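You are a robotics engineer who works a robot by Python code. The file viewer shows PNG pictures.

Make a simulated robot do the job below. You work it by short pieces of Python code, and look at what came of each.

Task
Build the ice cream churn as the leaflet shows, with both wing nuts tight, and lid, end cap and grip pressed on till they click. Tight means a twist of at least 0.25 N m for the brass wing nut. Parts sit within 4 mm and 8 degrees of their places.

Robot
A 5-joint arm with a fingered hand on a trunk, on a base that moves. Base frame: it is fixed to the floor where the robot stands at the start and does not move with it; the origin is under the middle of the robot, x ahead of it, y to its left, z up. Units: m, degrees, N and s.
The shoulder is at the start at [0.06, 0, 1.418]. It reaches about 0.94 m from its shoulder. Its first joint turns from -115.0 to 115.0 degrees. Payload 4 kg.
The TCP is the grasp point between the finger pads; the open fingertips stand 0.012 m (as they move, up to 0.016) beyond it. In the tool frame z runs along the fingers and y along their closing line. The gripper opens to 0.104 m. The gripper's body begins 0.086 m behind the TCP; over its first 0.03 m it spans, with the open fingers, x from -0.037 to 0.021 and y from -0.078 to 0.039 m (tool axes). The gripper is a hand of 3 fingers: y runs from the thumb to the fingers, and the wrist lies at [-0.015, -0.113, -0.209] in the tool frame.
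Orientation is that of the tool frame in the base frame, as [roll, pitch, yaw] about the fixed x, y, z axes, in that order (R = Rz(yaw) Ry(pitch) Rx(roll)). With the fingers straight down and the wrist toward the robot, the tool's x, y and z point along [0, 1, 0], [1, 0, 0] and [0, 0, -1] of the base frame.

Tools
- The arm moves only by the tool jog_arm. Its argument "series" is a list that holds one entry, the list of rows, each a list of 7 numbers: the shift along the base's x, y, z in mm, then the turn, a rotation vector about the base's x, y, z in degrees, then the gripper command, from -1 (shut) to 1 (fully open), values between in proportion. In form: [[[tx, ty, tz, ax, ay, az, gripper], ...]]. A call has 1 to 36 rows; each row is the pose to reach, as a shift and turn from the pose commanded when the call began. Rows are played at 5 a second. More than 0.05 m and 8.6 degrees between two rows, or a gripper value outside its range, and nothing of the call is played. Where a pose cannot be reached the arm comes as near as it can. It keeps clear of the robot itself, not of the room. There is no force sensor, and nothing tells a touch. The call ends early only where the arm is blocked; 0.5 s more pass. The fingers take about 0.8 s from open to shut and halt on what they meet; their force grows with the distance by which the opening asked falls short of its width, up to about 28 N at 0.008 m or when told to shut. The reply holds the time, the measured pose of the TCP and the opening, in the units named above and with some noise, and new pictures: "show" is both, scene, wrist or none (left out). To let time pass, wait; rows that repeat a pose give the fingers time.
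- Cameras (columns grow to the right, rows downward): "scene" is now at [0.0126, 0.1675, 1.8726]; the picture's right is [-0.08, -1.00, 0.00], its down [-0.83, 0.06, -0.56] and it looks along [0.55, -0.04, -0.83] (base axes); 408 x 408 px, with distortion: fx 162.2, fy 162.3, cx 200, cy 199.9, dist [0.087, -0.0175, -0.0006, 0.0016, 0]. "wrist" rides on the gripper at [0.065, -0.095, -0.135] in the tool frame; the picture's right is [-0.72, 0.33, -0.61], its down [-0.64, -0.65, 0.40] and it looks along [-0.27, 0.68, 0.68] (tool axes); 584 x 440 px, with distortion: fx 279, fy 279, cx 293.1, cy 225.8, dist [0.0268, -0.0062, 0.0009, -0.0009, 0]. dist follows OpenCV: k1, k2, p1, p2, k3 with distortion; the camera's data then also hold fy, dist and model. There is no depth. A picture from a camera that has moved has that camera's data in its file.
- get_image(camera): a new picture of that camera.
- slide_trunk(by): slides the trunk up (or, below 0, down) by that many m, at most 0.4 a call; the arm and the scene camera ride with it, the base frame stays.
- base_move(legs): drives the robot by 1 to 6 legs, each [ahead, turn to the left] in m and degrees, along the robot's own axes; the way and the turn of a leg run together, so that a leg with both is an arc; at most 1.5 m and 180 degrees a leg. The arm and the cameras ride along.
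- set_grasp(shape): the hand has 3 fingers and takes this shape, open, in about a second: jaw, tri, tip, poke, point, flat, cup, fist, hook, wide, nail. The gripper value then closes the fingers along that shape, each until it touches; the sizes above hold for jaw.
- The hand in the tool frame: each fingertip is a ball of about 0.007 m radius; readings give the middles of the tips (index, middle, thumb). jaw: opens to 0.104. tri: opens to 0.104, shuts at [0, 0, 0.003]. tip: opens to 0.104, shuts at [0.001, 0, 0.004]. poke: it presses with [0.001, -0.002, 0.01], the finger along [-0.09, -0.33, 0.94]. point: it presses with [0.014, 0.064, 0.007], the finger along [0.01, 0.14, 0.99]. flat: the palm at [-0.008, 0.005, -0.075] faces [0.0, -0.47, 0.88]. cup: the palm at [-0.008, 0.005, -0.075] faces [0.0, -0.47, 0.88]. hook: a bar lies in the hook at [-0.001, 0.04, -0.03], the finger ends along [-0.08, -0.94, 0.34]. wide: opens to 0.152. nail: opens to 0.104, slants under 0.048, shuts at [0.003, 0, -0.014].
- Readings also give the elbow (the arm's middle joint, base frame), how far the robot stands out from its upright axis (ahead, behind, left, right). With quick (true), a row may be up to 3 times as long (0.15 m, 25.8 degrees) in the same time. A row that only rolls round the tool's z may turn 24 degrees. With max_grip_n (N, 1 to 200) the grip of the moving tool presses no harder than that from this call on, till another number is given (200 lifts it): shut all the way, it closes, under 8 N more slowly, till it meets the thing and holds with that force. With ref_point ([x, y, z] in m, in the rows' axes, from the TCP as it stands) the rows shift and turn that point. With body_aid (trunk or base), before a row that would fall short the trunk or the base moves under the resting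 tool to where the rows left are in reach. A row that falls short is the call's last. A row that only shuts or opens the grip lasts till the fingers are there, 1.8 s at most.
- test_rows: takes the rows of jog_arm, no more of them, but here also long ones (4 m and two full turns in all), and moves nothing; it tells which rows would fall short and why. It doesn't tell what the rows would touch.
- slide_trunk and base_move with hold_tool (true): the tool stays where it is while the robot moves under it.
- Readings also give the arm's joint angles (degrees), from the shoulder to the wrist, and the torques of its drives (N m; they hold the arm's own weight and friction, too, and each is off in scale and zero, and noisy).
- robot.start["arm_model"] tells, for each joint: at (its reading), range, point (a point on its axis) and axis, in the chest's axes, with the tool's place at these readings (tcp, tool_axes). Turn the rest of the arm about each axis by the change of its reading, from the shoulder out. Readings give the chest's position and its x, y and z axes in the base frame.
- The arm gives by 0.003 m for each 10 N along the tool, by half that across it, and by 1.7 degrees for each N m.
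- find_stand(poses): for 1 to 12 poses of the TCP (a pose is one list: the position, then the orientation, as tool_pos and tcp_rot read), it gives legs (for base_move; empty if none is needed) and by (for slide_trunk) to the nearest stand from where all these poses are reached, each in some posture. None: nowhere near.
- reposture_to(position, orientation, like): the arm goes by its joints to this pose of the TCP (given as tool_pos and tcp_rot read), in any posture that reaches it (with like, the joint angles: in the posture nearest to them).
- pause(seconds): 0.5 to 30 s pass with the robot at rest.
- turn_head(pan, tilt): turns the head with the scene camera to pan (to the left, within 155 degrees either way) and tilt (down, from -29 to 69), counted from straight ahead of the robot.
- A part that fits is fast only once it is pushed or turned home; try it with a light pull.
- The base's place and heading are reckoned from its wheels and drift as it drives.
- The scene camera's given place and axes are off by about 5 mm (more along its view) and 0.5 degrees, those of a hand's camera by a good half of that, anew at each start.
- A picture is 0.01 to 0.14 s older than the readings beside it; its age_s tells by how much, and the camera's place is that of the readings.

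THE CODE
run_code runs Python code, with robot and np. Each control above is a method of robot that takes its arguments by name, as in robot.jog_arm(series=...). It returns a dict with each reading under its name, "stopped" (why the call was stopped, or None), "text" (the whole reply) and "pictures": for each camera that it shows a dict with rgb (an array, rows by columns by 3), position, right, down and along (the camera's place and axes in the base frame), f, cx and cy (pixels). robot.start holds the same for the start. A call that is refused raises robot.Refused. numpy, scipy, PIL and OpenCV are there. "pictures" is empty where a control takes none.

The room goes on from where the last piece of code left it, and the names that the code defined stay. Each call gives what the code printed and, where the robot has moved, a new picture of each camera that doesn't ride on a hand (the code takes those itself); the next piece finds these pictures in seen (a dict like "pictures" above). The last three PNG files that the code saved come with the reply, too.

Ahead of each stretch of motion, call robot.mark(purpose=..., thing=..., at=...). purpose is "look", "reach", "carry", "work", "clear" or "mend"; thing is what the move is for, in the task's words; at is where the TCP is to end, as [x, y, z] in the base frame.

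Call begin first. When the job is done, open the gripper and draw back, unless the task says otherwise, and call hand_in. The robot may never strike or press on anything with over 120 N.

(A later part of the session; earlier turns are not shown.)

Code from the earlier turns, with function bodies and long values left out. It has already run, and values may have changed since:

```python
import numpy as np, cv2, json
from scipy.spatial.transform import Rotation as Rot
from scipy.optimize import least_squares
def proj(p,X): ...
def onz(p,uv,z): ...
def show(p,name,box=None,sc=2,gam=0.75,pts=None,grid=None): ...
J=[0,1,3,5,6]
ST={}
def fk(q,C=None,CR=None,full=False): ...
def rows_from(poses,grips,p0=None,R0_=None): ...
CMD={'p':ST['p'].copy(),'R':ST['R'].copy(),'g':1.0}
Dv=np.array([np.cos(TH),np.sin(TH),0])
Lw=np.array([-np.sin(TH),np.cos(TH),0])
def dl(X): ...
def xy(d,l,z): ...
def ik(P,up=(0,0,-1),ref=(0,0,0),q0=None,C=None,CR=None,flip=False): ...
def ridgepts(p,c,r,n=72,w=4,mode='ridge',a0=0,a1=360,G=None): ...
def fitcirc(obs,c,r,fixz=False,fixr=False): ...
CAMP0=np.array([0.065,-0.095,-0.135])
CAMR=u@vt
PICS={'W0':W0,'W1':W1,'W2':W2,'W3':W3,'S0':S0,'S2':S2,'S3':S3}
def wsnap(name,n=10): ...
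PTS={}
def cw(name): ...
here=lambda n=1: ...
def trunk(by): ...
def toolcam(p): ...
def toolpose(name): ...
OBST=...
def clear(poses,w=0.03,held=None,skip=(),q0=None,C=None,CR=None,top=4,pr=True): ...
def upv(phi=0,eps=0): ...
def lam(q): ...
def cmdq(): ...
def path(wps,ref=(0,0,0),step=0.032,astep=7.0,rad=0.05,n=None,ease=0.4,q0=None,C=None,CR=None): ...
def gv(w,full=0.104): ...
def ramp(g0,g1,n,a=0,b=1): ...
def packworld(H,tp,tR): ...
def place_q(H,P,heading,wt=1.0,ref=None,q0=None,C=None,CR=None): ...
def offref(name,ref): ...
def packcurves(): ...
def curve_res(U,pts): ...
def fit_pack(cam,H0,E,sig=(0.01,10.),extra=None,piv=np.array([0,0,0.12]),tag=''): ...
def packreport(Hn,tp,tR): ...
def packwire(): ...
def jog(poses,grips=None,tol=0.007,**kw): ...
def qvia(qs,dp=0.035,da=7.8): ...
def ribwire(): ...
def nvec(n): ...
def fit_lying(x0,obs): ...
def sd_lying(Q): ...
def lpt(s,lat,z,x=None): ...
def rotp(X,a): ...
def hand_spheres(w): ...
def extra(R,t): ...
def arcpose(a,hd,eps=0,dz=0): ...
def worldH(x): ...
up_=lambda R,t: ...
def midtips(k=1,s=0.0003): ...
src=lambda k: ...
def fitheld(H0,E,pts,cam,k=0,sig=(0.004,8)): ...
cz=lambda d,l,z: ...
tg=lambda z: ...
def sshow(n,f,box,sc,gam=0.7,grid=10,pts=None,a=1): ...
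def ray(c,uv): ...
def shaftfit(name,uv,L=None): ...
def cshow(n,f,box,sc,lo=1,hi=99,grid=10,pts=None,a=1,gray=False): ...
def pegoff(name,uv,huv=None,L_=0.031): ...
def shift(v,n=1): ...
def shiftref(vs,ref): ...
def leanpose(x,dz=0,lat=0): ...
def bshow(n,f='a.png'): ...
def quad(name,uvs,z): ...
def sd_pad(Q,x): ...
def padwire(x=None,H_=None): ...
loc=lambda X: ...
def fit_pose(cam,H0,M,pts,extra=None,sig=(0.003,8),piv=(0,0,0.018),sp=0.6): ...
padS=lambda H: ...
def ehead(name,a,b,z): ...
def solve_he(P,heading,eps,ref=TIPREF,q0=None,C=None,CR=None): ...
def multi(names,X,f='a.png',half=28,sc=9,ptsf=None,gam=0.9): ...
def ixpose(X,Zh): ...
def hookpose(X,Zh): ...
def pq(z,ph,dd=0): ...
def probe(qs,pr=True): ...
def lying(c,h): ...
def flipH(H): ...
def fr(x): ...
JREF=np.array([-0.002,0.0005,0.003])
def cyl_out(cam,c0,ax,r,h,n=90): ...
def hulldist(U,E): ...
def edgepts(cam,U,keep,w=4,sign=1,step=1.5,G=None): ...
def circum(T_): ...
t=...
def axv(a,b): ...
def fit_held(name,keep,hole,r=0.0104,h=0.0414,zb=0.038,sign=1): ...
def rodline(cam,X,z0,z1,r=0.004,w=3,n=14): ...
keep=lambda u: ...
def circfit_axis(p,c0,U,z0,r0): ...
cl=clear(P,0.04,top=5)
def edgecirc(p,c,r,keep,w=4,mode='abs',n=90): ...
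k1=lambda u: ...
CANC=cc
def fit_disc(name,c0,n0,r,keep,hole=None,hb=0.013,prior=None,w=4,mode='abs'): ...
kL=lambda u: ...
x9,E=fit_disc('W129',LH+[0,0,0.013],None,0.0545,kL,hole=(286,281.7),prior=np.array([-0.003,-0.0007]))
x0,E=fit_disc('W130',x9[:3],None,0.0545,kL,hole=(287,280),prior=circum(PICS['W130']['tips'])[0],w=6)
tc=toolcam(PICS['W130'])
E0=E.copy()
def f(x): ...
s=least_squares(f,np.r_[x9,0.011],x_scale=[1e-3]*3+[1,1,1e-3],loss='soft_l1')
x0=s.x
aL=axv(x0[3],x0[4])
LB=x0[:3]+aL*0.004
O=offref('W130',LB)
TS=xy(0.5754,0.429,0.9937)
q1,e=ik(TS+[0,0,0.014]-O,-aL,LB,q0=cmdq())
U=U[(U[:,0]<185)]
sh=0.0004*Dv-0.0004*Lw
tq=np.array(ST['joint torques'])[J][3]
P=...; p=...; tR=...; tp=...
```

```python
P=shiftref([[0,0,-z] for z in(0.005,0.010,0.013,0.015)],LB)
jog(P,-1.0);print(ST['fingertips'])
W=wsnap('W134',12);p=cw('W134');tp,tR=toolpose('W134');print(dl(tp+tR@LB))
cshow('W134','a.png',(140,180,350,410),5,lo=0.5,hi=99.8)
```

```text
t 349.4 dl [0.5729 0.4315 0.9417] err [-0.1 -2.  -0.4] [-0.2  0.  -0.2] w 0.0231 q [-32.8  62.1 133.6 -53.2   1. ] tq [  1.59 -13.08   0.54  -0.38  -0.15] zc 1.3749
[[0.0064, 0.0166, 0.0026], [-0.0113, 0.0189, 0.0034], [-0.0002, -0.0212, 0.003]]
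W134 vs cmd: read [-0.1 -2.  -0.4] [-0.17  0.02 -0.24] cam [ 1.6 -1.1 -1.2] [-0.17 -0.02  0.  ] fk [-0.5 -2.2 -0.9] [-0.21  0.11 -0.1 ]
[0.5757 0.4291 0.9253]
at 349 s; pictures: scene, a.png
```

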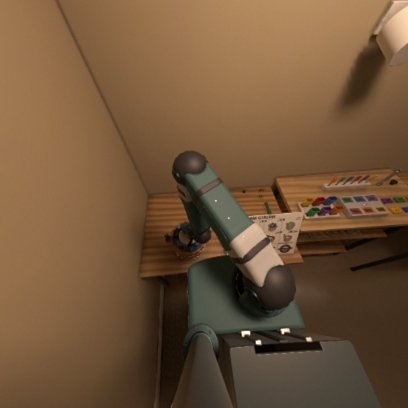

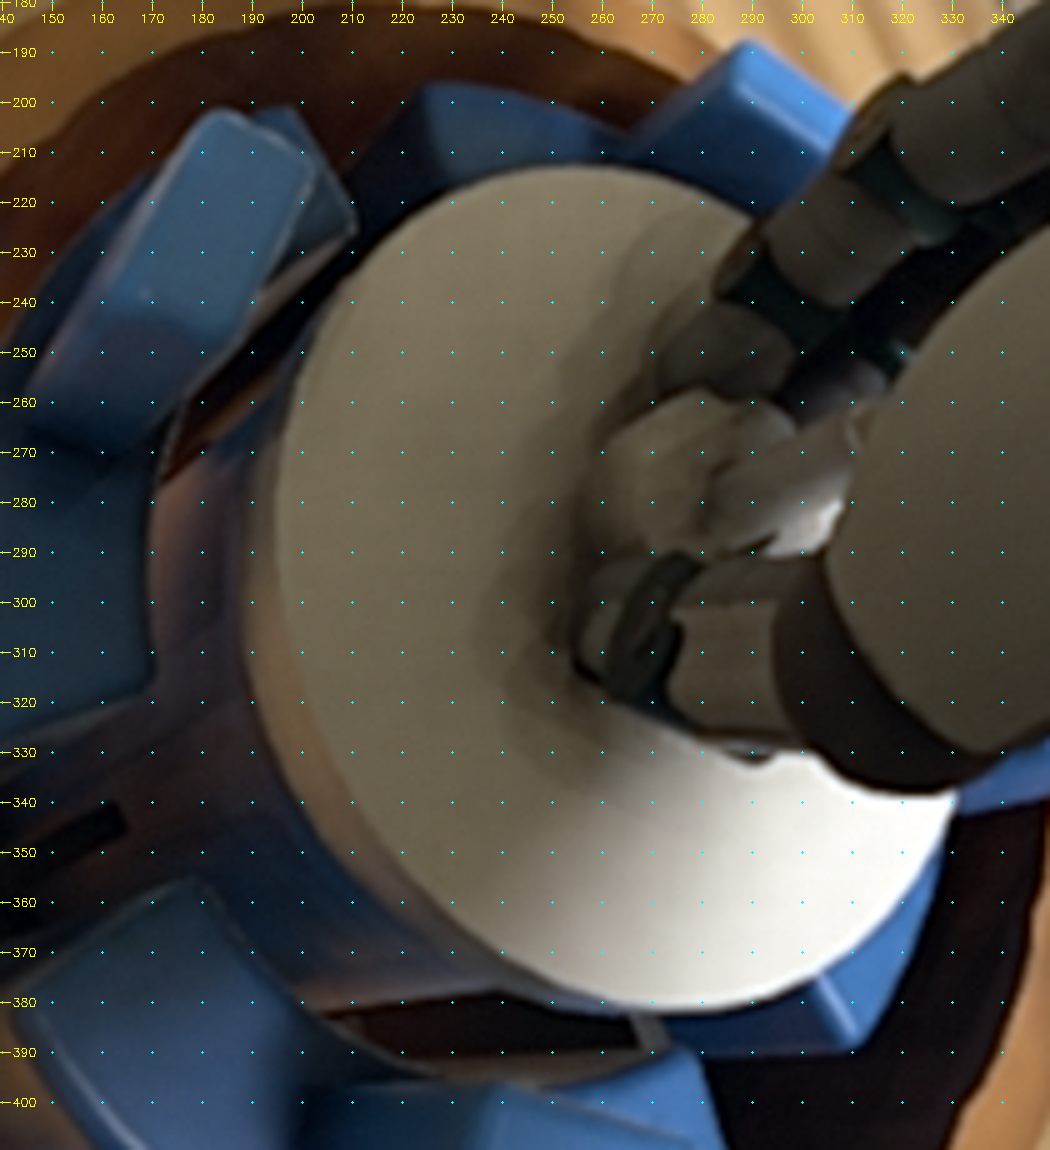

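```python
robot.mark(purpose='work',thing='lid',at=list(map(float,CMD['p']-[0,0,0.008])))
P=shiftref([[0,0,-z] for z in(0.0025,0.005,0.0075,0.009)],LB)
jog(P,-1.0,tol=0.012);print(ST['fingertips'])
W=wsnap('W135',12);p=cw('W135');tp,tR=toolpose('W135');print(dl(tp+tR@LB))
cshow('W135','a.png',(140,180,350,410),5,lo=0.5,hi=99.8)
```

```text
t 350.2 dl [0.5729 0.4336 0.9403] err [0.4 0.1 7.2] [-0.1  0.2 -0.2] w 0.0245 q [-32.9  62.4 133.1 -52.9   1.1] tq [-0.22 -5.77  0.1   0.92 -0.17] zc 1.3758
[[0.0064, 0.0166, 0.0026], [-0.0114, 0.0187, 0.004], [-0.0002, -0.0198, 0.0021]]
W135 vs cmd: read [0.4 0.1 7.2] [-0.09  0.15 -0.23] cam [ 1.2 -1.6  7.6] [-0.16  0.05 -0.09] fk [ 1.1 -1.1  7.5] [-0.13  0.17 -0.07]
[0.5754 0.4285 0.9251]
at 350 s; pictures: scene, a.png
```

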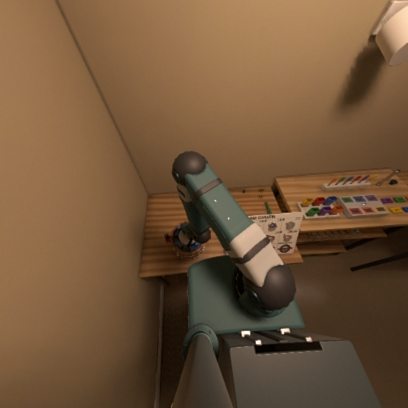

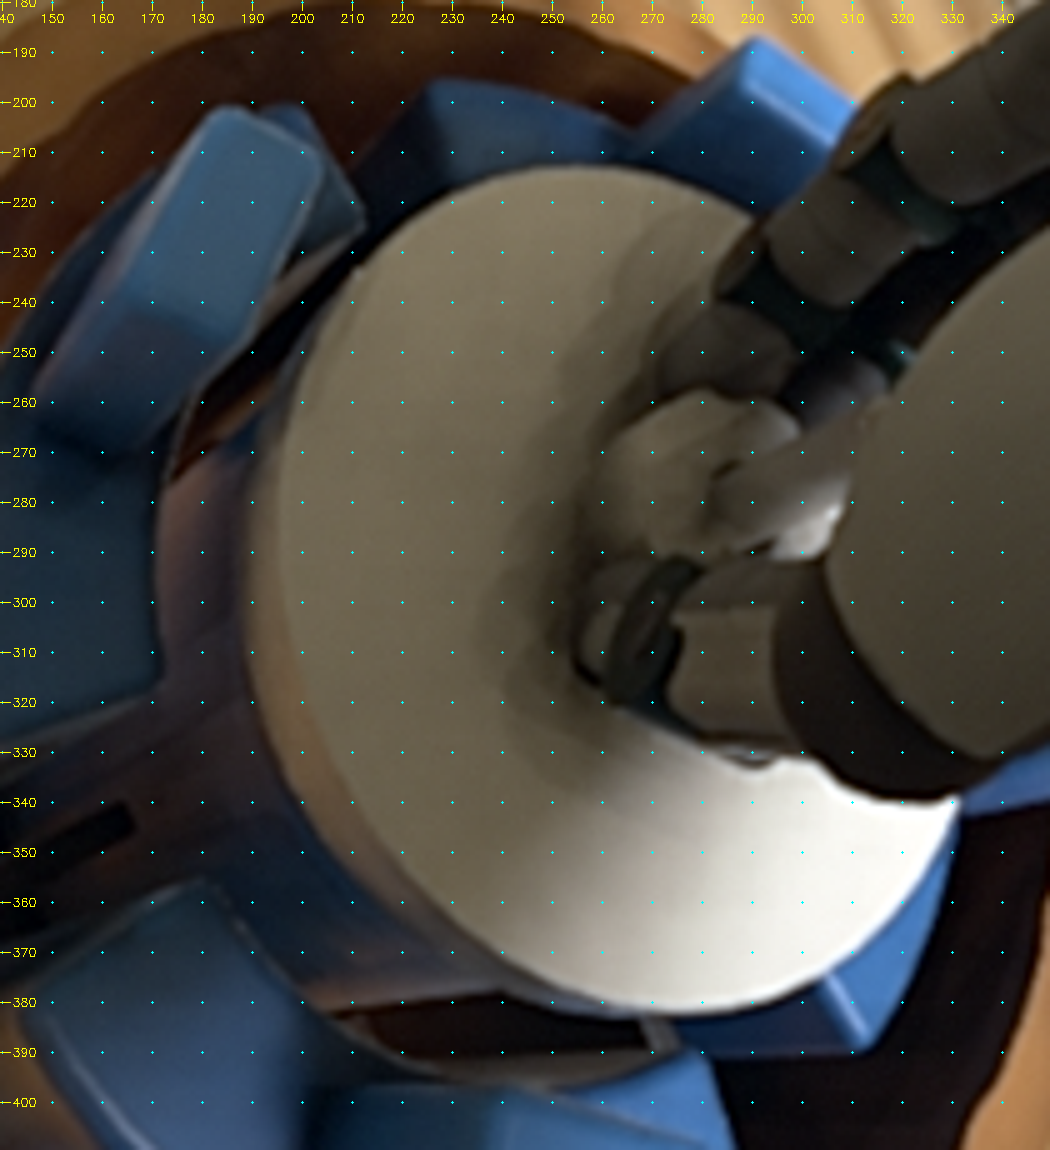

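```python
P=shiftref([[0,0,-0.002],[0,0,-0.004]],LB)
jog(P,-1.0,tol=0.016);print(ST['fingertips'])
W=wsnap('W136',8);tp,tR=toolpose('W136');print(dl(tp+tR@LB))
P=shiftref([[0,0,z] for z in(0.005,0.011,0.015,0.018)],LB)
jog(P,-1.0,tol=0.012);print(ST['fingertips'])
W=wsnap('W137',12);tp,tR=toolpose('W137');print(dl(tp+tR@LB))
cshow('W136','a.png',(140,180,350,410),5,lo=0.5,hi=99.8)
cshow('W137','b.png',(140,180,350,410),5,lo=0.5,hi=99.8)
```

```text
t 350.8 dl [0.5728 0.4337 0.94  ] err [ 0.4  0.2 10.9] [-0.2  0.3 -0.1] w 0.0254 q [-32.9  62.5 132.9 -52.6   1.2] tq [-0.19 -2.28  0.31  1.59 -0.24] zc 1.3748
[[0.0064, 0.0166, 0.0026], [-0.0115, 0.0173, 0.0033], [-0.0002, -0.0198, 0.0021]]
W136 vs cmd: read [ 0.4  0.2 10.9] [-0.16  0.34 -0.13] cam [ 1.3 -1.4 11.4] [-0.17  0.14 -0.1 ] fk [-0.4 -0.7  9.7] [-0.13  0.34 -0.16]
[0.5754 0.4287 0.9249]
t 351.9 dl [0.5729 0.4308 0.9443] err [-0.3 -2.7 -2.8] [-0.2  0.2  0. ] w 0.0236 q [-32.8  61.4 134.1 -53.    1. ] tq [ -0.03 -15.64   0.01  -1.02   0.  ] zc 1.3752
[[0.0064, 0.0166, 0.0026], [-0.0105, 0.0193, 0.0039], [-0.0002, -0.0198, 0.0021]]
W137 vs cmd: read [-0.3 -2.7 -2.8] [-0.18  0.23  0.  ] cam [ 1.  -2.7 -3.1] [-0.15  0.18 -0.02] fk [ 1.  -1.3 -2.1] [-0.15  0.16 -0.06]
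[0.5754 0.4274 0.9283]
at 352 s; pictures: scene, a.png, b.png
```

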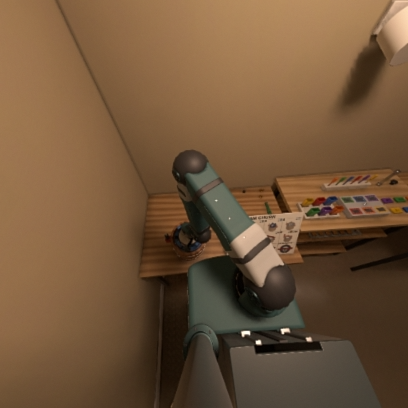

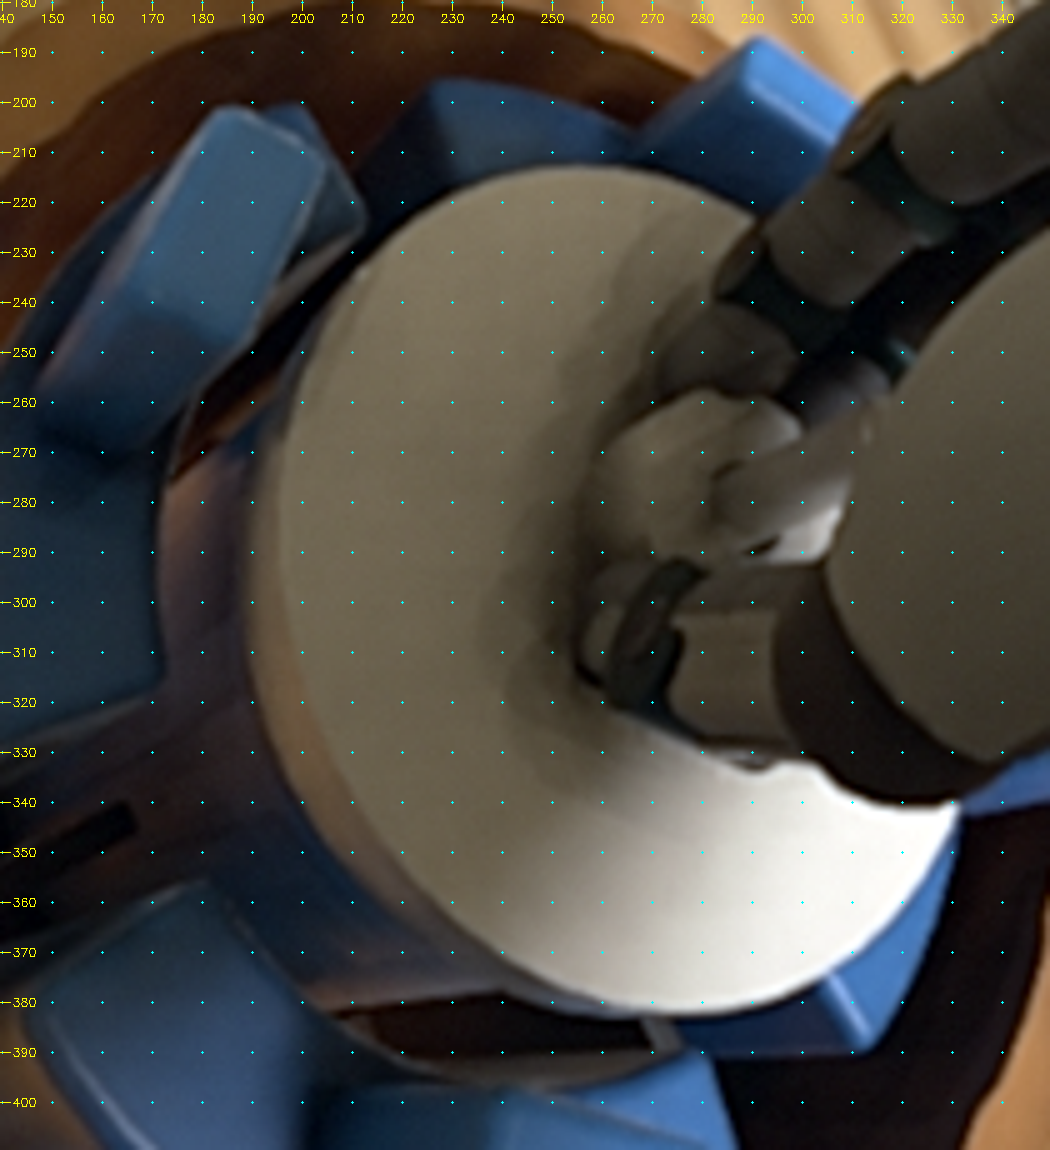

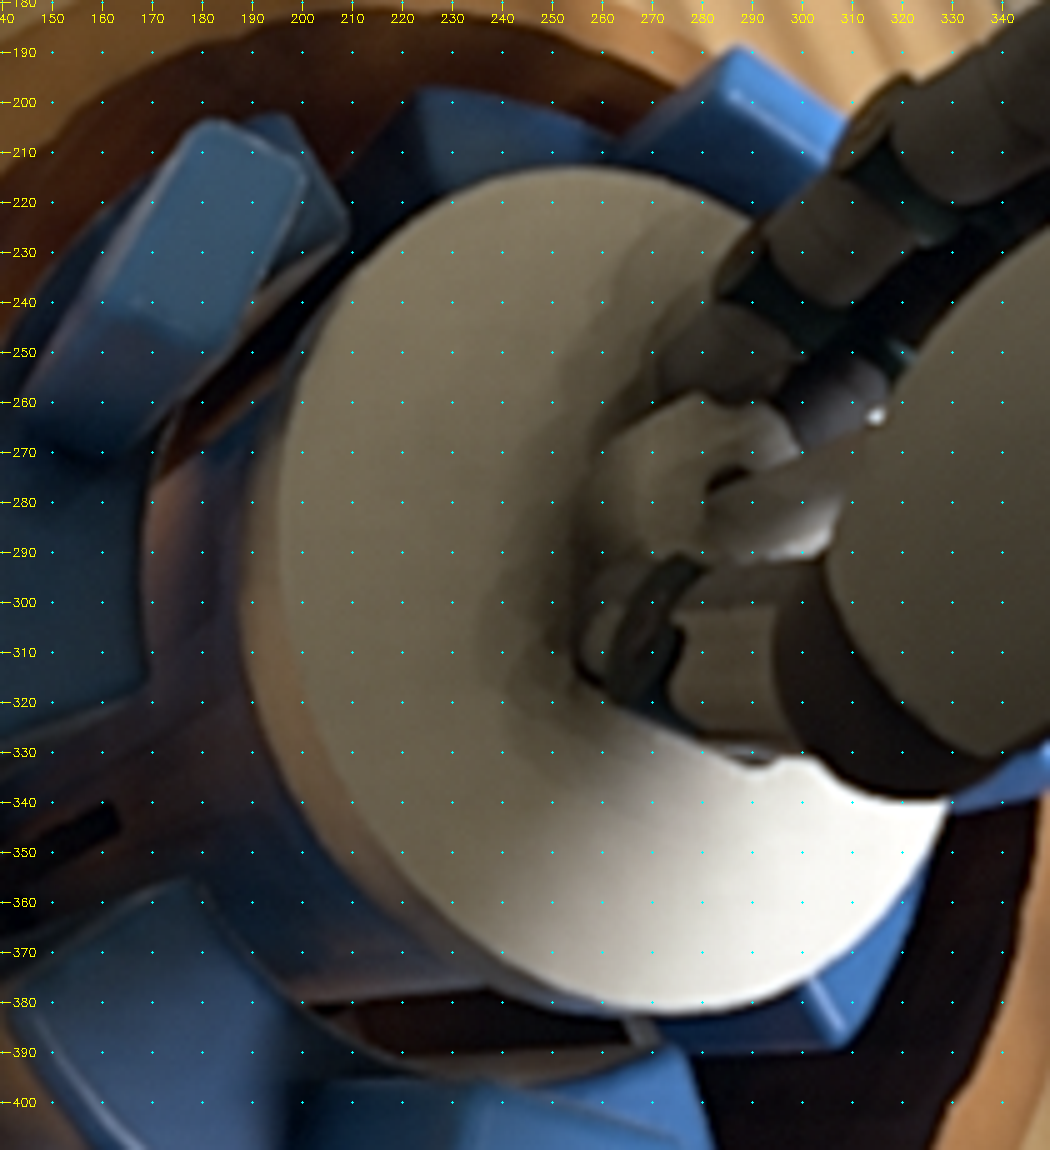

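```python
P=shiftref([[0,0,-0.003],[0,0,-0.006]],LB)
jog(P,-1.0,tol=0.012)
W=wsnap('W138',6);tp,tR=toolpose('W138');print(dl(tp+tR@LB))
OBST['lid']=lambda Q:np.minimum(np.maximum(np.hypot(Q[:,0]-0.5753,Q[:,1]-0.4285)-0.055,Q[:,2]-0.9295),np.maximum(np.hypot(Q[:,0]-0.5753,Q[:,1]-0.4285)-0.016,Q[:,2]-0.9425))
s2=PTS['spacer2']*[1,1,0]+[0,0,0.796]
for dzt in(0,-0.05,-0.08,-0.11):
  C_=ST['C']+[0,0,dzt]
  for fl in(1,-1):
    for ep in(0,8,15):
      for ph in(6,12,20):
        q,e=ik(s2,upv(-fl*ph,ep),JREF,flip=fl,C=C_)
        if e>1e-3 or q[2]<18 or np.sign(q[4])!=fl: continue
        print(dzt,fl,ep,ph,q.round(0),round(lam(q)),end=' ');clear([fk(q,C_)],0.04,q0=q,top=2,skip=('spacer2','table'),C=C_)
```

```text
t 352.7 dl [0.5725 0.4335 0.9406] err [ 0.   0.  -0.5] [-0.2  0.1 -0. ] w 0.0234 q [-32.8  62.2 133.5 -53.2   1.1] tq [  2.03 -13.3    0.31  -0.41  -0.17] zc 1.3749
W138 vs cmd: read [ 0.   0.  -0.5] [-0.16  0.13 -0.01] cam [ 1.2 -0.5  0.6] [-0.16 -0.06  0.05] fk [ 1.2 -1.7 -0.4] [-0.11  0.15 -0.15]
[0.5751 0.4295 0.9261]
0 1 8 6 [ 29. 103.  35.  72. 168.] -30 clear: [('leaflet', 54, 0, 'arm'), ('leafribs', 72, 0, [-0.006, 0.014, -0.1])]
0 1 8 12 [ 29. 106.  29.  76. 156.] -31 clear: [('leaflet', 49, 0, 'arm'), ('leafribs', 58, 0, [-0.006, 0.014, -0.1])]
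0 1 15 6 [ 29.  95.  52.  56. 165.] -23 clear: [('leaflet', 57, 0, 'arm'), ('leafribs', 72, 0, [-0.006, 0.014, -0.1])]
0 1 15 12 [ 30.  97.  48.  60. 151.] -24 clear: [('leaflet', 53, 0, 'arm'), ('leafribs', 55, 0, [-0.006, 0.014, -0.1])]
0 1 15 20 [ 31. 103.  36.  69. 136.] -28 clear: [('leafribs', 34, 0, [-0.006, 0.014, -0.1]), ('leaflet', 46, 0, 'arm')]
0 -1 8 6 [  27.  106.   30.   74. -168.] -30 clear: [('leaflet', 54, 0, 'arm'), ('leafribs', 87, 0, [-0.012, 0.033, -0.065])]
0 -1 15 6 [  27.   97.   49.   57. -165.] -23 clear: [('leaflet', 62, 0, 'arm'), ('leafribs', 79, 0, [-0.006, 0.014, -0.1])]
0 -1 15 12 [  26.  100.   41.   63. -151.] -24 clear: [('leaflet', 63, 0, 'arm'), ('leafribs', 74, 0, [-0.006, 0.014, -0.1])]
-0.05 1 0 6 [ 28. 105.  25.  88. 170.] -37 clear: [('leaflet', 40, 0, 'arm'), ('leafribs', 72, 0, [0.007, 0.028, -0.08])]
-0.05 1 8 6 [ 29.  92.  50.  68. 168.] -30 clear: [('leaflet', 61, 0, 'arm'), ('leafribs', 72, 0, [-0.006, 0.014, -0.1])]
-0.05 1 8 12 [ 29.  93.  47.  71. 156.] -31 clear: [('leaflet', 57, 0, 'arm'), ('leafribs', 58, 0, [-0.006, 0.014, -0.1])]
-0.05 1 8 20 [ 30.  98.  37.  79. 143.] -34 clear: [('leafribs', 41, 0, [0.007, 0.028, -0.08]), ('leaflet', 48, 0, 'arm')]
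-0.05 1 15 6 [ 29.  86.  63.  54. 165.] -23 clear: [('leaflet', 58, 0, 'arm'), ('leafribs', 72, 0, [-0.006, 0.014, -0.1])]
-0.05 1 15 12 [ 30.  87.  59.  58. 151.] -24 clear: [('leafribs', 55, 0, [-0.006, 0.014, -0.1]), ('leaflet', 56, 0, 'arm')]
-0.05 1 15 20 [ 31.  91.  51.  66. 136.] -28 clear: [('leafribs', 34, 0, [-0.006, 0.014, -0.1]), ('leaflet', 52, 0, 'arm')]
-0.05 -1 8 6 [  27.   93.   47.   69. -168.] -30 clear: [('leaflet', 66, 0, 'arm'), ('leafribs', 87, 0, [-0.012, 0.033, -0.065])]
-0.05 -1 8 12 [  26.   96.   41.   74. -156.] -31 clear: [('leaflet', 62, 0, 'arm'), ('leafribs', 83, 0, [-0.012, 0.038, -0.05])]
-0.05 -1 8 20 [  25.  107.   20.   87. -143.] -34 clear: [('leaflet', 37, 0, 'arm'), ('leafribs', 82, 0, [-0.012, 0.043, -0.035])]
-0.05 -1 15 6 [  27.   87.   60.   56. -165.] -23 clear: [('leaflet', 65, 0, 'arm'), ('leafribs', 79, 0, [-0.006, 0.014, -0.1])]
-0.05 -1 15 12 [  26.   90.   54.   60. -151.] -24 clear: [('leaflet', 68, 0, 'arm'), ('leafribs', 74, 0, [-0.006, 0.014, -0.1])]
-0.05 -1 15 20 [  25.   96.   41.   71. -136.] -28 clear: [('leaflet', 64, 0, 'arm'), ('leafribs', 79, 0, [-0.006, 0.014, -0.1])]
-0.08 1 0 6 [ 28.  96.  38.  84. 170.] -37 clear: [('leaflet', 51, 0, 'arm'), ('leafribs', 72, 0, [0.007, 0.028, -0.08])]
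-0.08 1 0 12 [ 29.  98.  34.  87. 161.] -39 clear: [('leaflet', 45, 0, 'arm'), ('leafribs', 59, 0, [0.007, 0.028, -0.08])]
-0.08 1 8 6 [ 29.  86.  56.  67. 168.] -30 clear: [('leaflet', 62, 0, 'arm'), ('leafribs', 72, 0, [-0.006, 0.014, -0.1])]
-0.08 1 8 12 [ 29.  88.  54.  70. 156.] -31 clear: [('leafribs', 58, 0, [-0.006, 0.014, -0.1]), ('leaflet', 59, 0, 'arm')]
-0.08 1 8 20 [ 30.  92.  46.  77. 143.] -34 clear: [('leafribs', 41, 0, [0.007, 0.028, -0.08]), ('leaflet', 53, 0, 'arm')]
-0.08 1 15 6 [ 29.  81.  68.  54. 165.] -23 clear: [('leaflet', 58, 0, 'arm'), ('leafribs', 72, 0, [-0.006, 0.014, -0.1])]
-0.08 1 15 12 [ 30.  82.  65.  58. 151.] -24 clear: [('leafribs', 55, 0, [-0.006, 0.014, -0.1]), ('leaflet', 56, 0, 'arm')]
-0.08 1 15 20 [ 31.  86.  57.  65. 136.] -28 clear: [('leafribs', 34, 0, [-0.006, 0.014, -0.1]), ('leaflet', 53, 0, 'arm')]
-0.08 -1 0 6 [  27.   97.   35.   86. -170.] -37 clear: [('leaflet', 52, 0, 'arm'), ('leafribs', 90, 0, [-0.001, -0.037, -0.075])]
-0.08 -1 0 12 [  26.  102.   26.   91. -161.] -39 clear: [('leaflet', 37, 0, 'arm'), ('leafribs', 87, 0, [-0.012, 0.043, -0.035])]
-0.08 -1 8 6 [  27.   87.   54.   68. -168.] -30 clear: [('leaflet', 68, 0, 'arm'), ('leafribs', 87, 0, [-0.012, 0.033, -0.065])]
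-0.08 -1 8 12 [  26.   90.   49.   72. -156.] -31 clear: [('leaflet', 66, 0, 'arm'), ('leafribs', 83, 0, [-0.012, 0.038, -0.05])]
-0.08 -1 8 20 [  25.   97.   36.   81. -143.] -34 clear: [('leaflet', 56, 0, 'arm'), ('leafribs', 82, 0, [-0.012, 0.043, -0.035])]
-0.08 -1 15 6 [  27.   82.   65.   55. -165.] -23 clear: [('leaflet', 65, 0, 'arm'), ('leafribs', 79, 0, [-0.006, 0.014, -0.1])]
-0.08 -1 15 12 [  26.   84.   60.   60. -151.] -24 clear: [('leaflet', 69, 0, 'arm'), ('leafribs', 74, 0, [-0.006, 0.014, -0.1])]
-0.08 -1 15 20 [  25.   90.   49.   69. -136.] -28 clear: [('leaflet', 67, 0, 'arm'), ('leafribs', 79, 0, [-0.006, 0.014, -0.1])]
-0.11 1 0 6 [ 28.  89.  46.  83. 170.] -37 clear: [('leaflet', 54, 0, 'arm'), ('leafribs', 72, 0, [0.007, 0.028, -0.08])]
-0.11 1 0 12 [ 29.  91.  43.  85. 161.] -39 clear: [('leaflet', 50, 0, 'arm'), ('leafribs', 59, 0, [0.007, 0.028, -0.08])]
-0.11 1 0 20 [ 30.  95.  34.  92. 149.] -41 clear: [('leaflet', 38, 0, 'arm'), ('leafribs', 44, 0, [0.007, 0.028, -0.08])]
-0.11 1 8 6 [ 29.  81.  61.  67. 168.] -30 clear: [('leaflet', 62, 0, 'arm'), ('leafribs', 72, 0, [-0.006, 0.014, -0.1])]
-0.11 1 8 12 [ 29.  82.  59.  70. 156.] -31 clear: [('leafribs', 58, 0, [-0.006, 0.014, -0.1]), ('leaflet', 59, 0, 'arm')]
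-0.11 1 8 20 [ 30.  86.  52.  76. 143.] -34 clear: [('leafribs', 41, 0, [0.007, 0.028, -0.08]), ('leaflet', 55, 0, 'arm')]
-0.11 1 15 6 [ 29.  76.  72.  55. 165.] -23 clear: [('leaflet', 57, 0, 'arm'), ('leafribs', 72, 0, [-0.006, 0.014, -0.1])]
-0.11 1 15 12 [ 30.  77.  69.  58. 151.] -24 clear: [('leafribs', 55, 0, [-0.006, 0.014, -0.1]), ('leaflet', 56, 0, 'arm')]
-0.11 1 15 20 [ 31.  81.  62.  65. 136.] -28 clear: [('leafribs', 34, 0, [-0.006, 0.014, -0.1]), ('leaflet', 52, 0, 'arm')]
-0.11 -1 0 6 [  27.   91.   43.   84. -170.] -37 clear: [('leaflet', 56, 0, 'arm'), ('leafribs', 90, 0, [-0.001, -0.037, -0.075])]
-0.11 -1 0 12 [  26.   94.   38.   87. -161.] -39 clear: [('leaflet', 50, 0, 'arm'), ('leafribs', 87, 0, [-0.012, 0.043, -0.035])]
-0.11 -1 8 6 [  27.   82.   59.   68. -168.] -30 clear: [('leaflet', 68, 0, 'arm'), ('leafribs', 87, 0, [-0.012, 0.033, -0.065])]
-0.11 -1 8 12 [  26.   85.   55.   72. -156.] -31 clear: [('leaflet', 67, 0, 'arm'), ('leafribs', 83, 0, [-0.012, 0.038, -0.05])]
-0.11 -1 8 20 [  25.   90.   44.   80. -143.] -34 clear: [('leaflet', 61, 0, 'arm'), ('leafribs', 82, 0, [-0.012, 0.043, -0.035])]
-0.11 -1 15 6 [  27.   77.   70.   56. -165.] -23 clear: [('leaflet', 64, 0, 'arm'), ('leafribs', 79, 0, [-0.006, 0.014, -0.1])]
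-0.11 -1 15 12 [  26.   80.   65.   60. -151.] -24 clear: [('leaflet', 68, 0, 'arm'), ('leafribs', 74, 0, [-0.006, 0.014, -0.1])]
-0.11 -1 15 20 [  25.   85.   55.   69. -136.] -28 clear: [('leaflet', 69, 0, 'arm'), ('leafribs', 79, 0, [-0.006, 0.014, -0.1])]
at 353 s; pictures: scene
```

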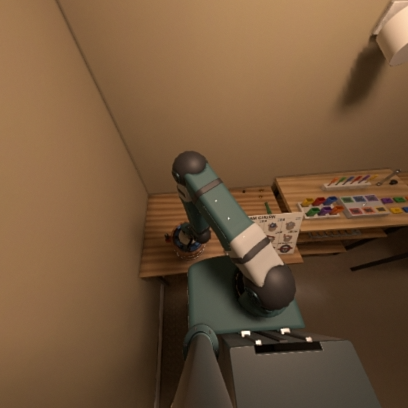

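```python
t0=CMD['p']+CMD['R']@JREF
S2=PTS['spacer2']*[1,1,0]
O=np.array([0.0,-0.002,-0.003])
q1,e=ik(S2+[0,0,0.892]-O,upv(-5.5,1),JREF,flip=1);print(q1,e,lam(q1))
P=path([(t0+[0,0,0.068],35,4),(xy(0.66,0.40,1.03),18,40),(xy(0.73,0.22,1.02),-3,100),(xy(0.72,0.02,0.97),-27,158),(S2+[0,0,0.892]-O,lam(q1),q1[4])],ref=JREF,rad=0.05,step=0.036,astep=7.8)
print(len(P));cl=clear(P,0.04,top=5);t=robot.test_rows(series=[rows_from(P,1)])['text'];print(t[:150])
if cl>0.003 and t.startswith('every'):
    robot.mark(purpose='clear',thing='lid',at=list(map(float,t0+[0,0,0.07])))
    jog(here(1),gv(0.044),max_grip_n=200)
    robot.mark(purpose='reach',thing='spacer',at=list(map(float,S2+[0,0,0.80])))
    jog(P,ramp(gv(0.044),gv(0.04),len(P),0.5,1))
    W=wsnap('W139',12)
    show(PICS['W139'],'w.png',sc=2,gam=0.7,pts=proj(cw('W139'),[PTS['spacer2']]))
```

```text
[ 28.206   89.7535  46.394   80.2231 170.6957] 6.404312768103365e-08 -36.37063500358252
39
clear: [('lid', 15, 0, [-0.012, 0.032, -0.01]), ('shaft', 18, 1, [0.0, -0.032, -0.01]), ('leaflet', 27, 36, [-0.006, 0.014, -0.1]), ('pack3', 33, 0, [0.007, 0.032, -0.01]), ('pack4', 35, 0, [0.0, -0.032, -0.01])]
Traceback (most recent call last):
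  File "code258", line 6, in <module>
    print(len(P));cl=clear(P,0.04,top=5);t=robot.test_rows(series=[rows_from(P,1)])['text'];print(t[:150])
                                           ~~~~~~~~~~~~~~~^^^^^^^^^^^^^^^^^^^^^^^^^
Refused: the rows must be a list of 1 to 36 entries
at 353 s; pictures: none, as the robot has not moved
```

```python
P=path([(t0+[0,0,0.068],34,10),(xy(0.66,0.40,1.03),22,42),(xy(0.735,0.22,1.02),-2,95),(xy(0.725,0.03,0.975),-26,146),(S2+[0,0,0.892]-O,lam(q1),q1[4])],ref=JREF,rad=0.05,step=0.04,astep=8.0,ease=0.1)
print(len(P));cl=clear(P,0.044,top=5);t=robot.test_rows(series=[rows_from(P,1)])['text'];print(t[:150])
if cl>0.008 and t.startswith('every'):
    robot.mark(purpose='clear',thing='lid',at=list(map(float,t0+[0,0,0.07])))
    jog(here(1),gv(0.044),max_grip_n=200)
    robot.mark(purpose='reach',thing='spacer',at=list(map(float,S2+[0,0,0.80])))
    jog(P,ramp(gv(0.044),gv(0.04),len(P),0.5,1))
    W=wsnap('W139',12)
    show(PICS['W139'],'w.png',sc=2,gam=0.7,pts=proj(cw('W139'),[PTS['spacer2']]))
```

```text
33
clear: [('shaft', 20, 0, [0.0, -0.033, -0.01]), ('lid', 25, 0, [-0.012, 0.034, -0.01]), ('leaflet', 27, 30, [-0.006, 0.014, -0.1]), ('pack3', 39, 0, [0.007, 0.034, -0.01]), ('pack4', 42, 0, [0.0, -0.033, -0.01])]
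would fall short: row 25, 26, 27, 28, 29, 30, 31, 32, 33 (row 25: the arm can't take that pose from this posture; short by 0.022 m and 348.0 degrees;
at 353 s; pictures: scene
```

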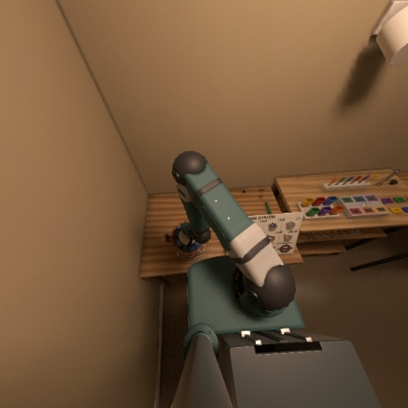

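```python
def rows_from(poses,grips,p0=None,R0_=None):
    p0=CMD['p'] if p0 is None else p0; R0_=CMD['R'] if R0_ is None else R0_
    if np.isscalar(grips): grips=[grips]*len(poses)
    out=[];prev=np.zeros(3)
    for (p,R),g in zip(poses,grips):
        v=np.degrees(Rot.from_matrix(R@R0_.T).as_rotvec());n=np.linalg.norm(v)
        if n>90:
            w=v*(n-360)/n
            if np.linalg.norm(w-prev)<np.linalg.norm(v-prev): v=w
        prev=v;out.append([*map(float,np.round((p-p0)*1000,2)),*map(float,np.round(v,3)),float(g)])
    return out
def camat(p,R): 
    d=dict(PICS['W138']);Rc_=R@CAMR;d.update(position=p+R@CAMP0,right=Rc_[:,0],down=Rc_[:,1],along=Rc_[:,2]);return d
for i in(10,12,14,16,18,20,22):
    c_=camat(*P[i]);print(i,dl(c_['position']).round(2),{k:proj(c_,PTS[k]).round(0).tolist() for k in('brR','brL','collar','nut2','cap','crankhole','spacer2')})
print(robot.test_rows(series=[rows_from(P,1)])['text'][:100])
```

```text
10 [0.68 0.39 1.2 ] {'brR': [370.0, 151.0], 'brL': [237.0, 149.0], 'collar': [490.0, 144.0], 'nut2': [493.0, 118.0], 'cap': [437.0, 115.0], 'crankhole': [516.0, 211.0], 'spacer2': [478.0, 248.0]}
12 [0.72 0.34 1.2 ] {'brR': [323.0, 115.0], 'brL': [179.0, 150.0], 'collar': [448.0, 72.0], 'nut2': [447.0, 41.0], 'cap': [386.0, 54.0], 'crankhole': [484.0, 140.0], 'spacer2': [451.0, 190.0]}
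14 [0.76 0.29 1.2 ] {'brR': [267.0, 96.0], 'brL': [121.0, 177.0], 'collar': [391.0, 10.0], 'nut2': [384.0, -28.0], 'cap': [320.0, 5.0], 'crankhole': [442.0, 79.0], 'spacer2': [416.0, 146.0]}
16 [0.79 0.24 1.19] {'brR': [206.0, 98.0], 'brL': [75.0, 229.0], 'collar': [317.0, -40.0], 'nut2': [300.0, -86.0], 'cap': [236.0, -25.0], 'crankhole': [389.0, 30.0], 'spacer2': [375.0, 115.0]}
18 [0.81 0.18 1.18] {'brR': [141.0, 123.0], 'brL': [46.0, 299.0], 'collar': [222.0, -76.0], 'nut2': [185.0, -133.0], 'cap': [132.0, -34.0], 'crankhole': [322.0, -9.0], 'spacer2': [327.0, 95.0]}
20 [0.81 0.12 1.16] {'brR': [78.0, 173.0], 'brL': [39.0, 381.0], 'collar': [96.0, -91.0], 'nut2': [27.0, -157.0], 'cap': [2.0, -8.0], 'crankhole': [237.0, -33.0], 'spacer2': [273.0, 90.0]}
22 [0.81 0.06 1.15] {'brR': [36.0, 253.0], 'brL': [68.0, 461.0], 'collar': [-50.0, -61.0], 'nut2': [-164.0, -122.0], 'cap': [-130.0, 76.0], 'crankhole': [143.0, -31.0], 'spacer2': [223.0, 105.0]}
every row is in reach
fingertips at the last pose, as now bent (base frame): [[0.652, -0.202, 0.892]
at 353 s; pictures: scene
```

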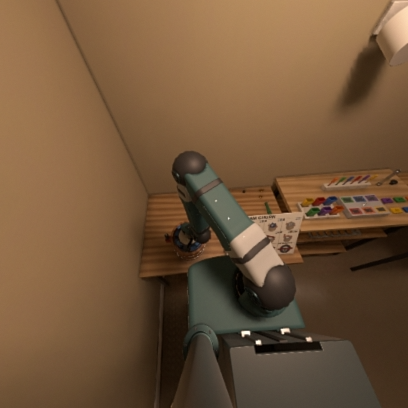

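```python
robot.mark(purpose='clear',thing='lid',at=list(map(float,t0+[0,0,0.07])))
jog(here(1),gv(0.044),max_grip_n=200)
robot.mark(purpose='reach',thing='spacer',at=list(map(float,S2+[0,0,0.80])))
jog(P,ramp(gv(0.044),gv(0.04),len(P),0.5,1))
W=wsnap('W139',12)
show(PICS['W139'],'w.png',sc=2,gam=0.7,pts=proj(cw('W139'),[PTS['spacer2']]))
for dzt in(-0.06,-0.07): clear([(CMD['p']+[0,0,dzt],CMD['R'])],0.04,C=ST['C']+[0,0,dzt])
```

```text
t 354.2 dl [0.5733 0.4322 0.9399] err [ 0.5 -1.4 -1.2] [-0.2  0.1 -0. ] w 0.046 q [-32.7  62.3 133.5 -53.2   1. ] tq [  0.2  -13.82   0.45  -0.5   -0.04] zc 1.3748
t 361.3 dl [ 0.6994 -0.0325  0.8971] err [ 0.4 -1.3 -0.7] [-0.   0.3 -0.1] w 0.0417 q [ 28.2  90.5  44.9  81.1 170.8] tq [  1.14 -19.65  -5.91   0.28  -0.07] zc 1.3748
W139 vs cmd: read [ 0.4 -1.3 -0.7] [-0.04  0.28 -0.13] cam [ 0.9 -0.7 -0. ] [ 0.16  0.27 -0.06] fk [ 1.6 -1.7 -0.9] [ 0.06  0.15 -0.08]
clear: [('spacer2', 40, 0, [0.0, -0.032, -0.01]), ('leaflet', 64, 0, [-0.006, 0.014, -0.1]), ('table', 73, 0, [0.007, 0.032, -0.01]), ('leafribs', 85, 0, [0.007, 0.038, -0.05])]
clear: [('spacer2', 31, 0, [0.0, -0.032, -0.01]), ('table', 63, 0, [0.007, 0.032, -0.01]), ('leaflet', 68, 0, [-0.006, 0.014, -0.1]), ('leafribs', 82, 0, [0.007, 0.033, -0.065])]
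at 361 s; pictures: scene, w.png
```

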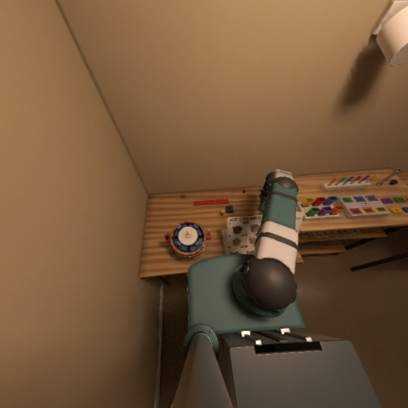

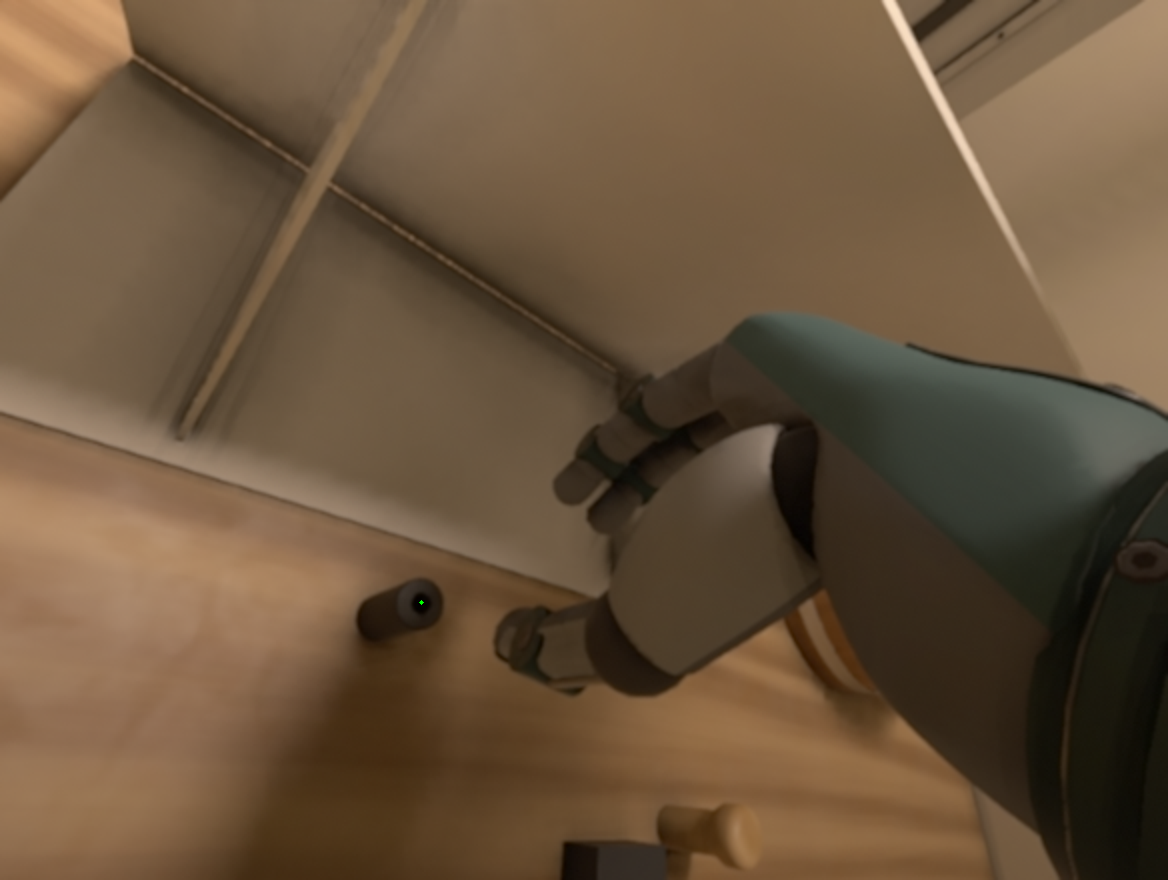

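```python
trunk(-0.065)
W=wsnap('W140',12);p=cw('W140')
cshow('W140','a.png',(200,250,310,335),10,lo=0.5,hi=99.8,pts=proj(p,[PTS['spacer2']]))
tp,tR=toolpose('W140');print(dl(tp+tR@JREF))
```

```text
trunk None [0.2529 0.1652 1.3078] err [ 0.7 -0.4 -0.5] t 362.6
W140 vs cmd: read [ 0.7 -0.4 -0.5] [-0.02  0.14 -0.14] cam [ 0.9 -0.9 -1.3] [ 0.07  0.11 -0.04] fk [-0.  -1.4 -0.4] [-0.01  0.06 -0.08]
[ 0.7003 -0.0296  0.8287]
at 363 s; pictures: scene, a.png
```

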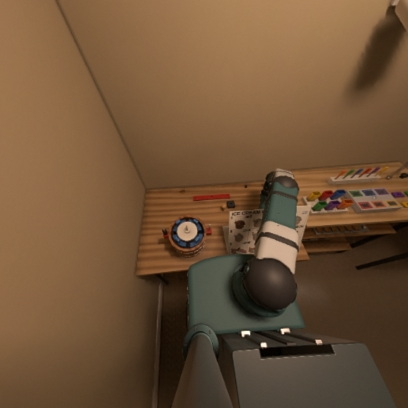

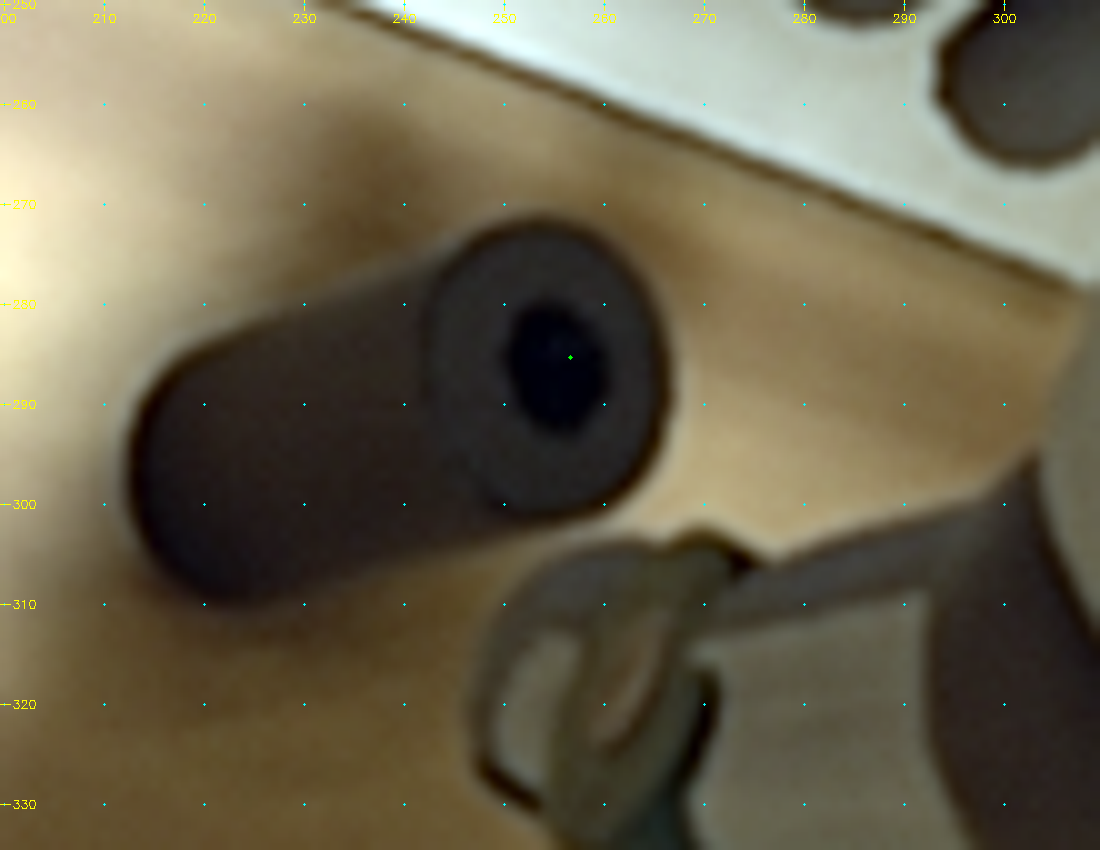

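```python
O=offref('W140',JREF);print(O)
g=np.r_[PTS['spacer2'][:2],0.7945]
JR2=np.array([-0.003,0.0,0.003])
q2,e=ik(g-O,upv(-5.5,1),JR2,q0=cmdq());print(q2,e)
P=path([(g-O+[0,0,0.018],lam(q2),q2[4]),(g-O,lam(q2),q2[4])],ref=JR2,n=3,rad=0.008)
jog(P,ramp(gv(0.04),gv(0.032),3,0.3,1))
W=wsnap('W141',10)
jog(here(1),-1.0,max_grip_n=8);print(ST['fingertips'],circum(np.array(ST['fingertips'])))
W=wsnap('W142',12)
cshow('W141','a.png',(210,210,330,330),8,lo=0.5,hi=99.8)
cshow('W142','b.png',(210,210,330,330),8,lo=0.5,hi=99.8)
```

```text
[ 0.0009 -0.0009 -0.0013]
[ 28.381   96.8476  37.3173  82.1938 170.7167] 5.166191023489938e-09
t 363.7 dl [ 0.6991 -0.0358  0.7965] err [ 1.2 -2.8 -2. ] [ 0.1  0.  -0. ] w 0.0316 q [ 28.5  97.5  36.1  82.9 170.6] tq [  0.78 -19.73  -5.52   0.27  -0.08] zc 1.3078
W141 vs cmd: read [ 1.2 -2.8 -2. ] [ 0.14  0.02 -0.04] cam [ 0.7 -1.1  0.6] [0.2  0.06 0.07] fk [ 0.  -1.2 -0.8] [ 0.14  0.07 -0.03]
t 365.1 dl [ 0.6991 -0.0359  0.7965] err [ 1.1 -2.9 -2. ] [ 0.1  0.  -0. ] w 0.0121 q [ 28.5  97.4  36.3  82.8 170.5] tq [  0.31 -19.68  -5.67   0.31  -0.06] zc 1.3078
[[0.0061, 0.0105, 0.0038], [-0.0111, 0.015, 0.0036], [0.0002, -0.0147, 0.0029]] (array([-0.0058,  0.    ]), np.float64(0.015893851660588546))
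W142 vs cmd: read [ 1.1 -2.9 -2. ] [ 0.14  0.02 -0.04] cam [ 0.7 -1.1  0.6] [0.18 0.03 0.06] fk [-0.1 -1.  -0.8] [0.19 0.02 0.06]
at 365 s; pictures: scene, a.png, b.png
```

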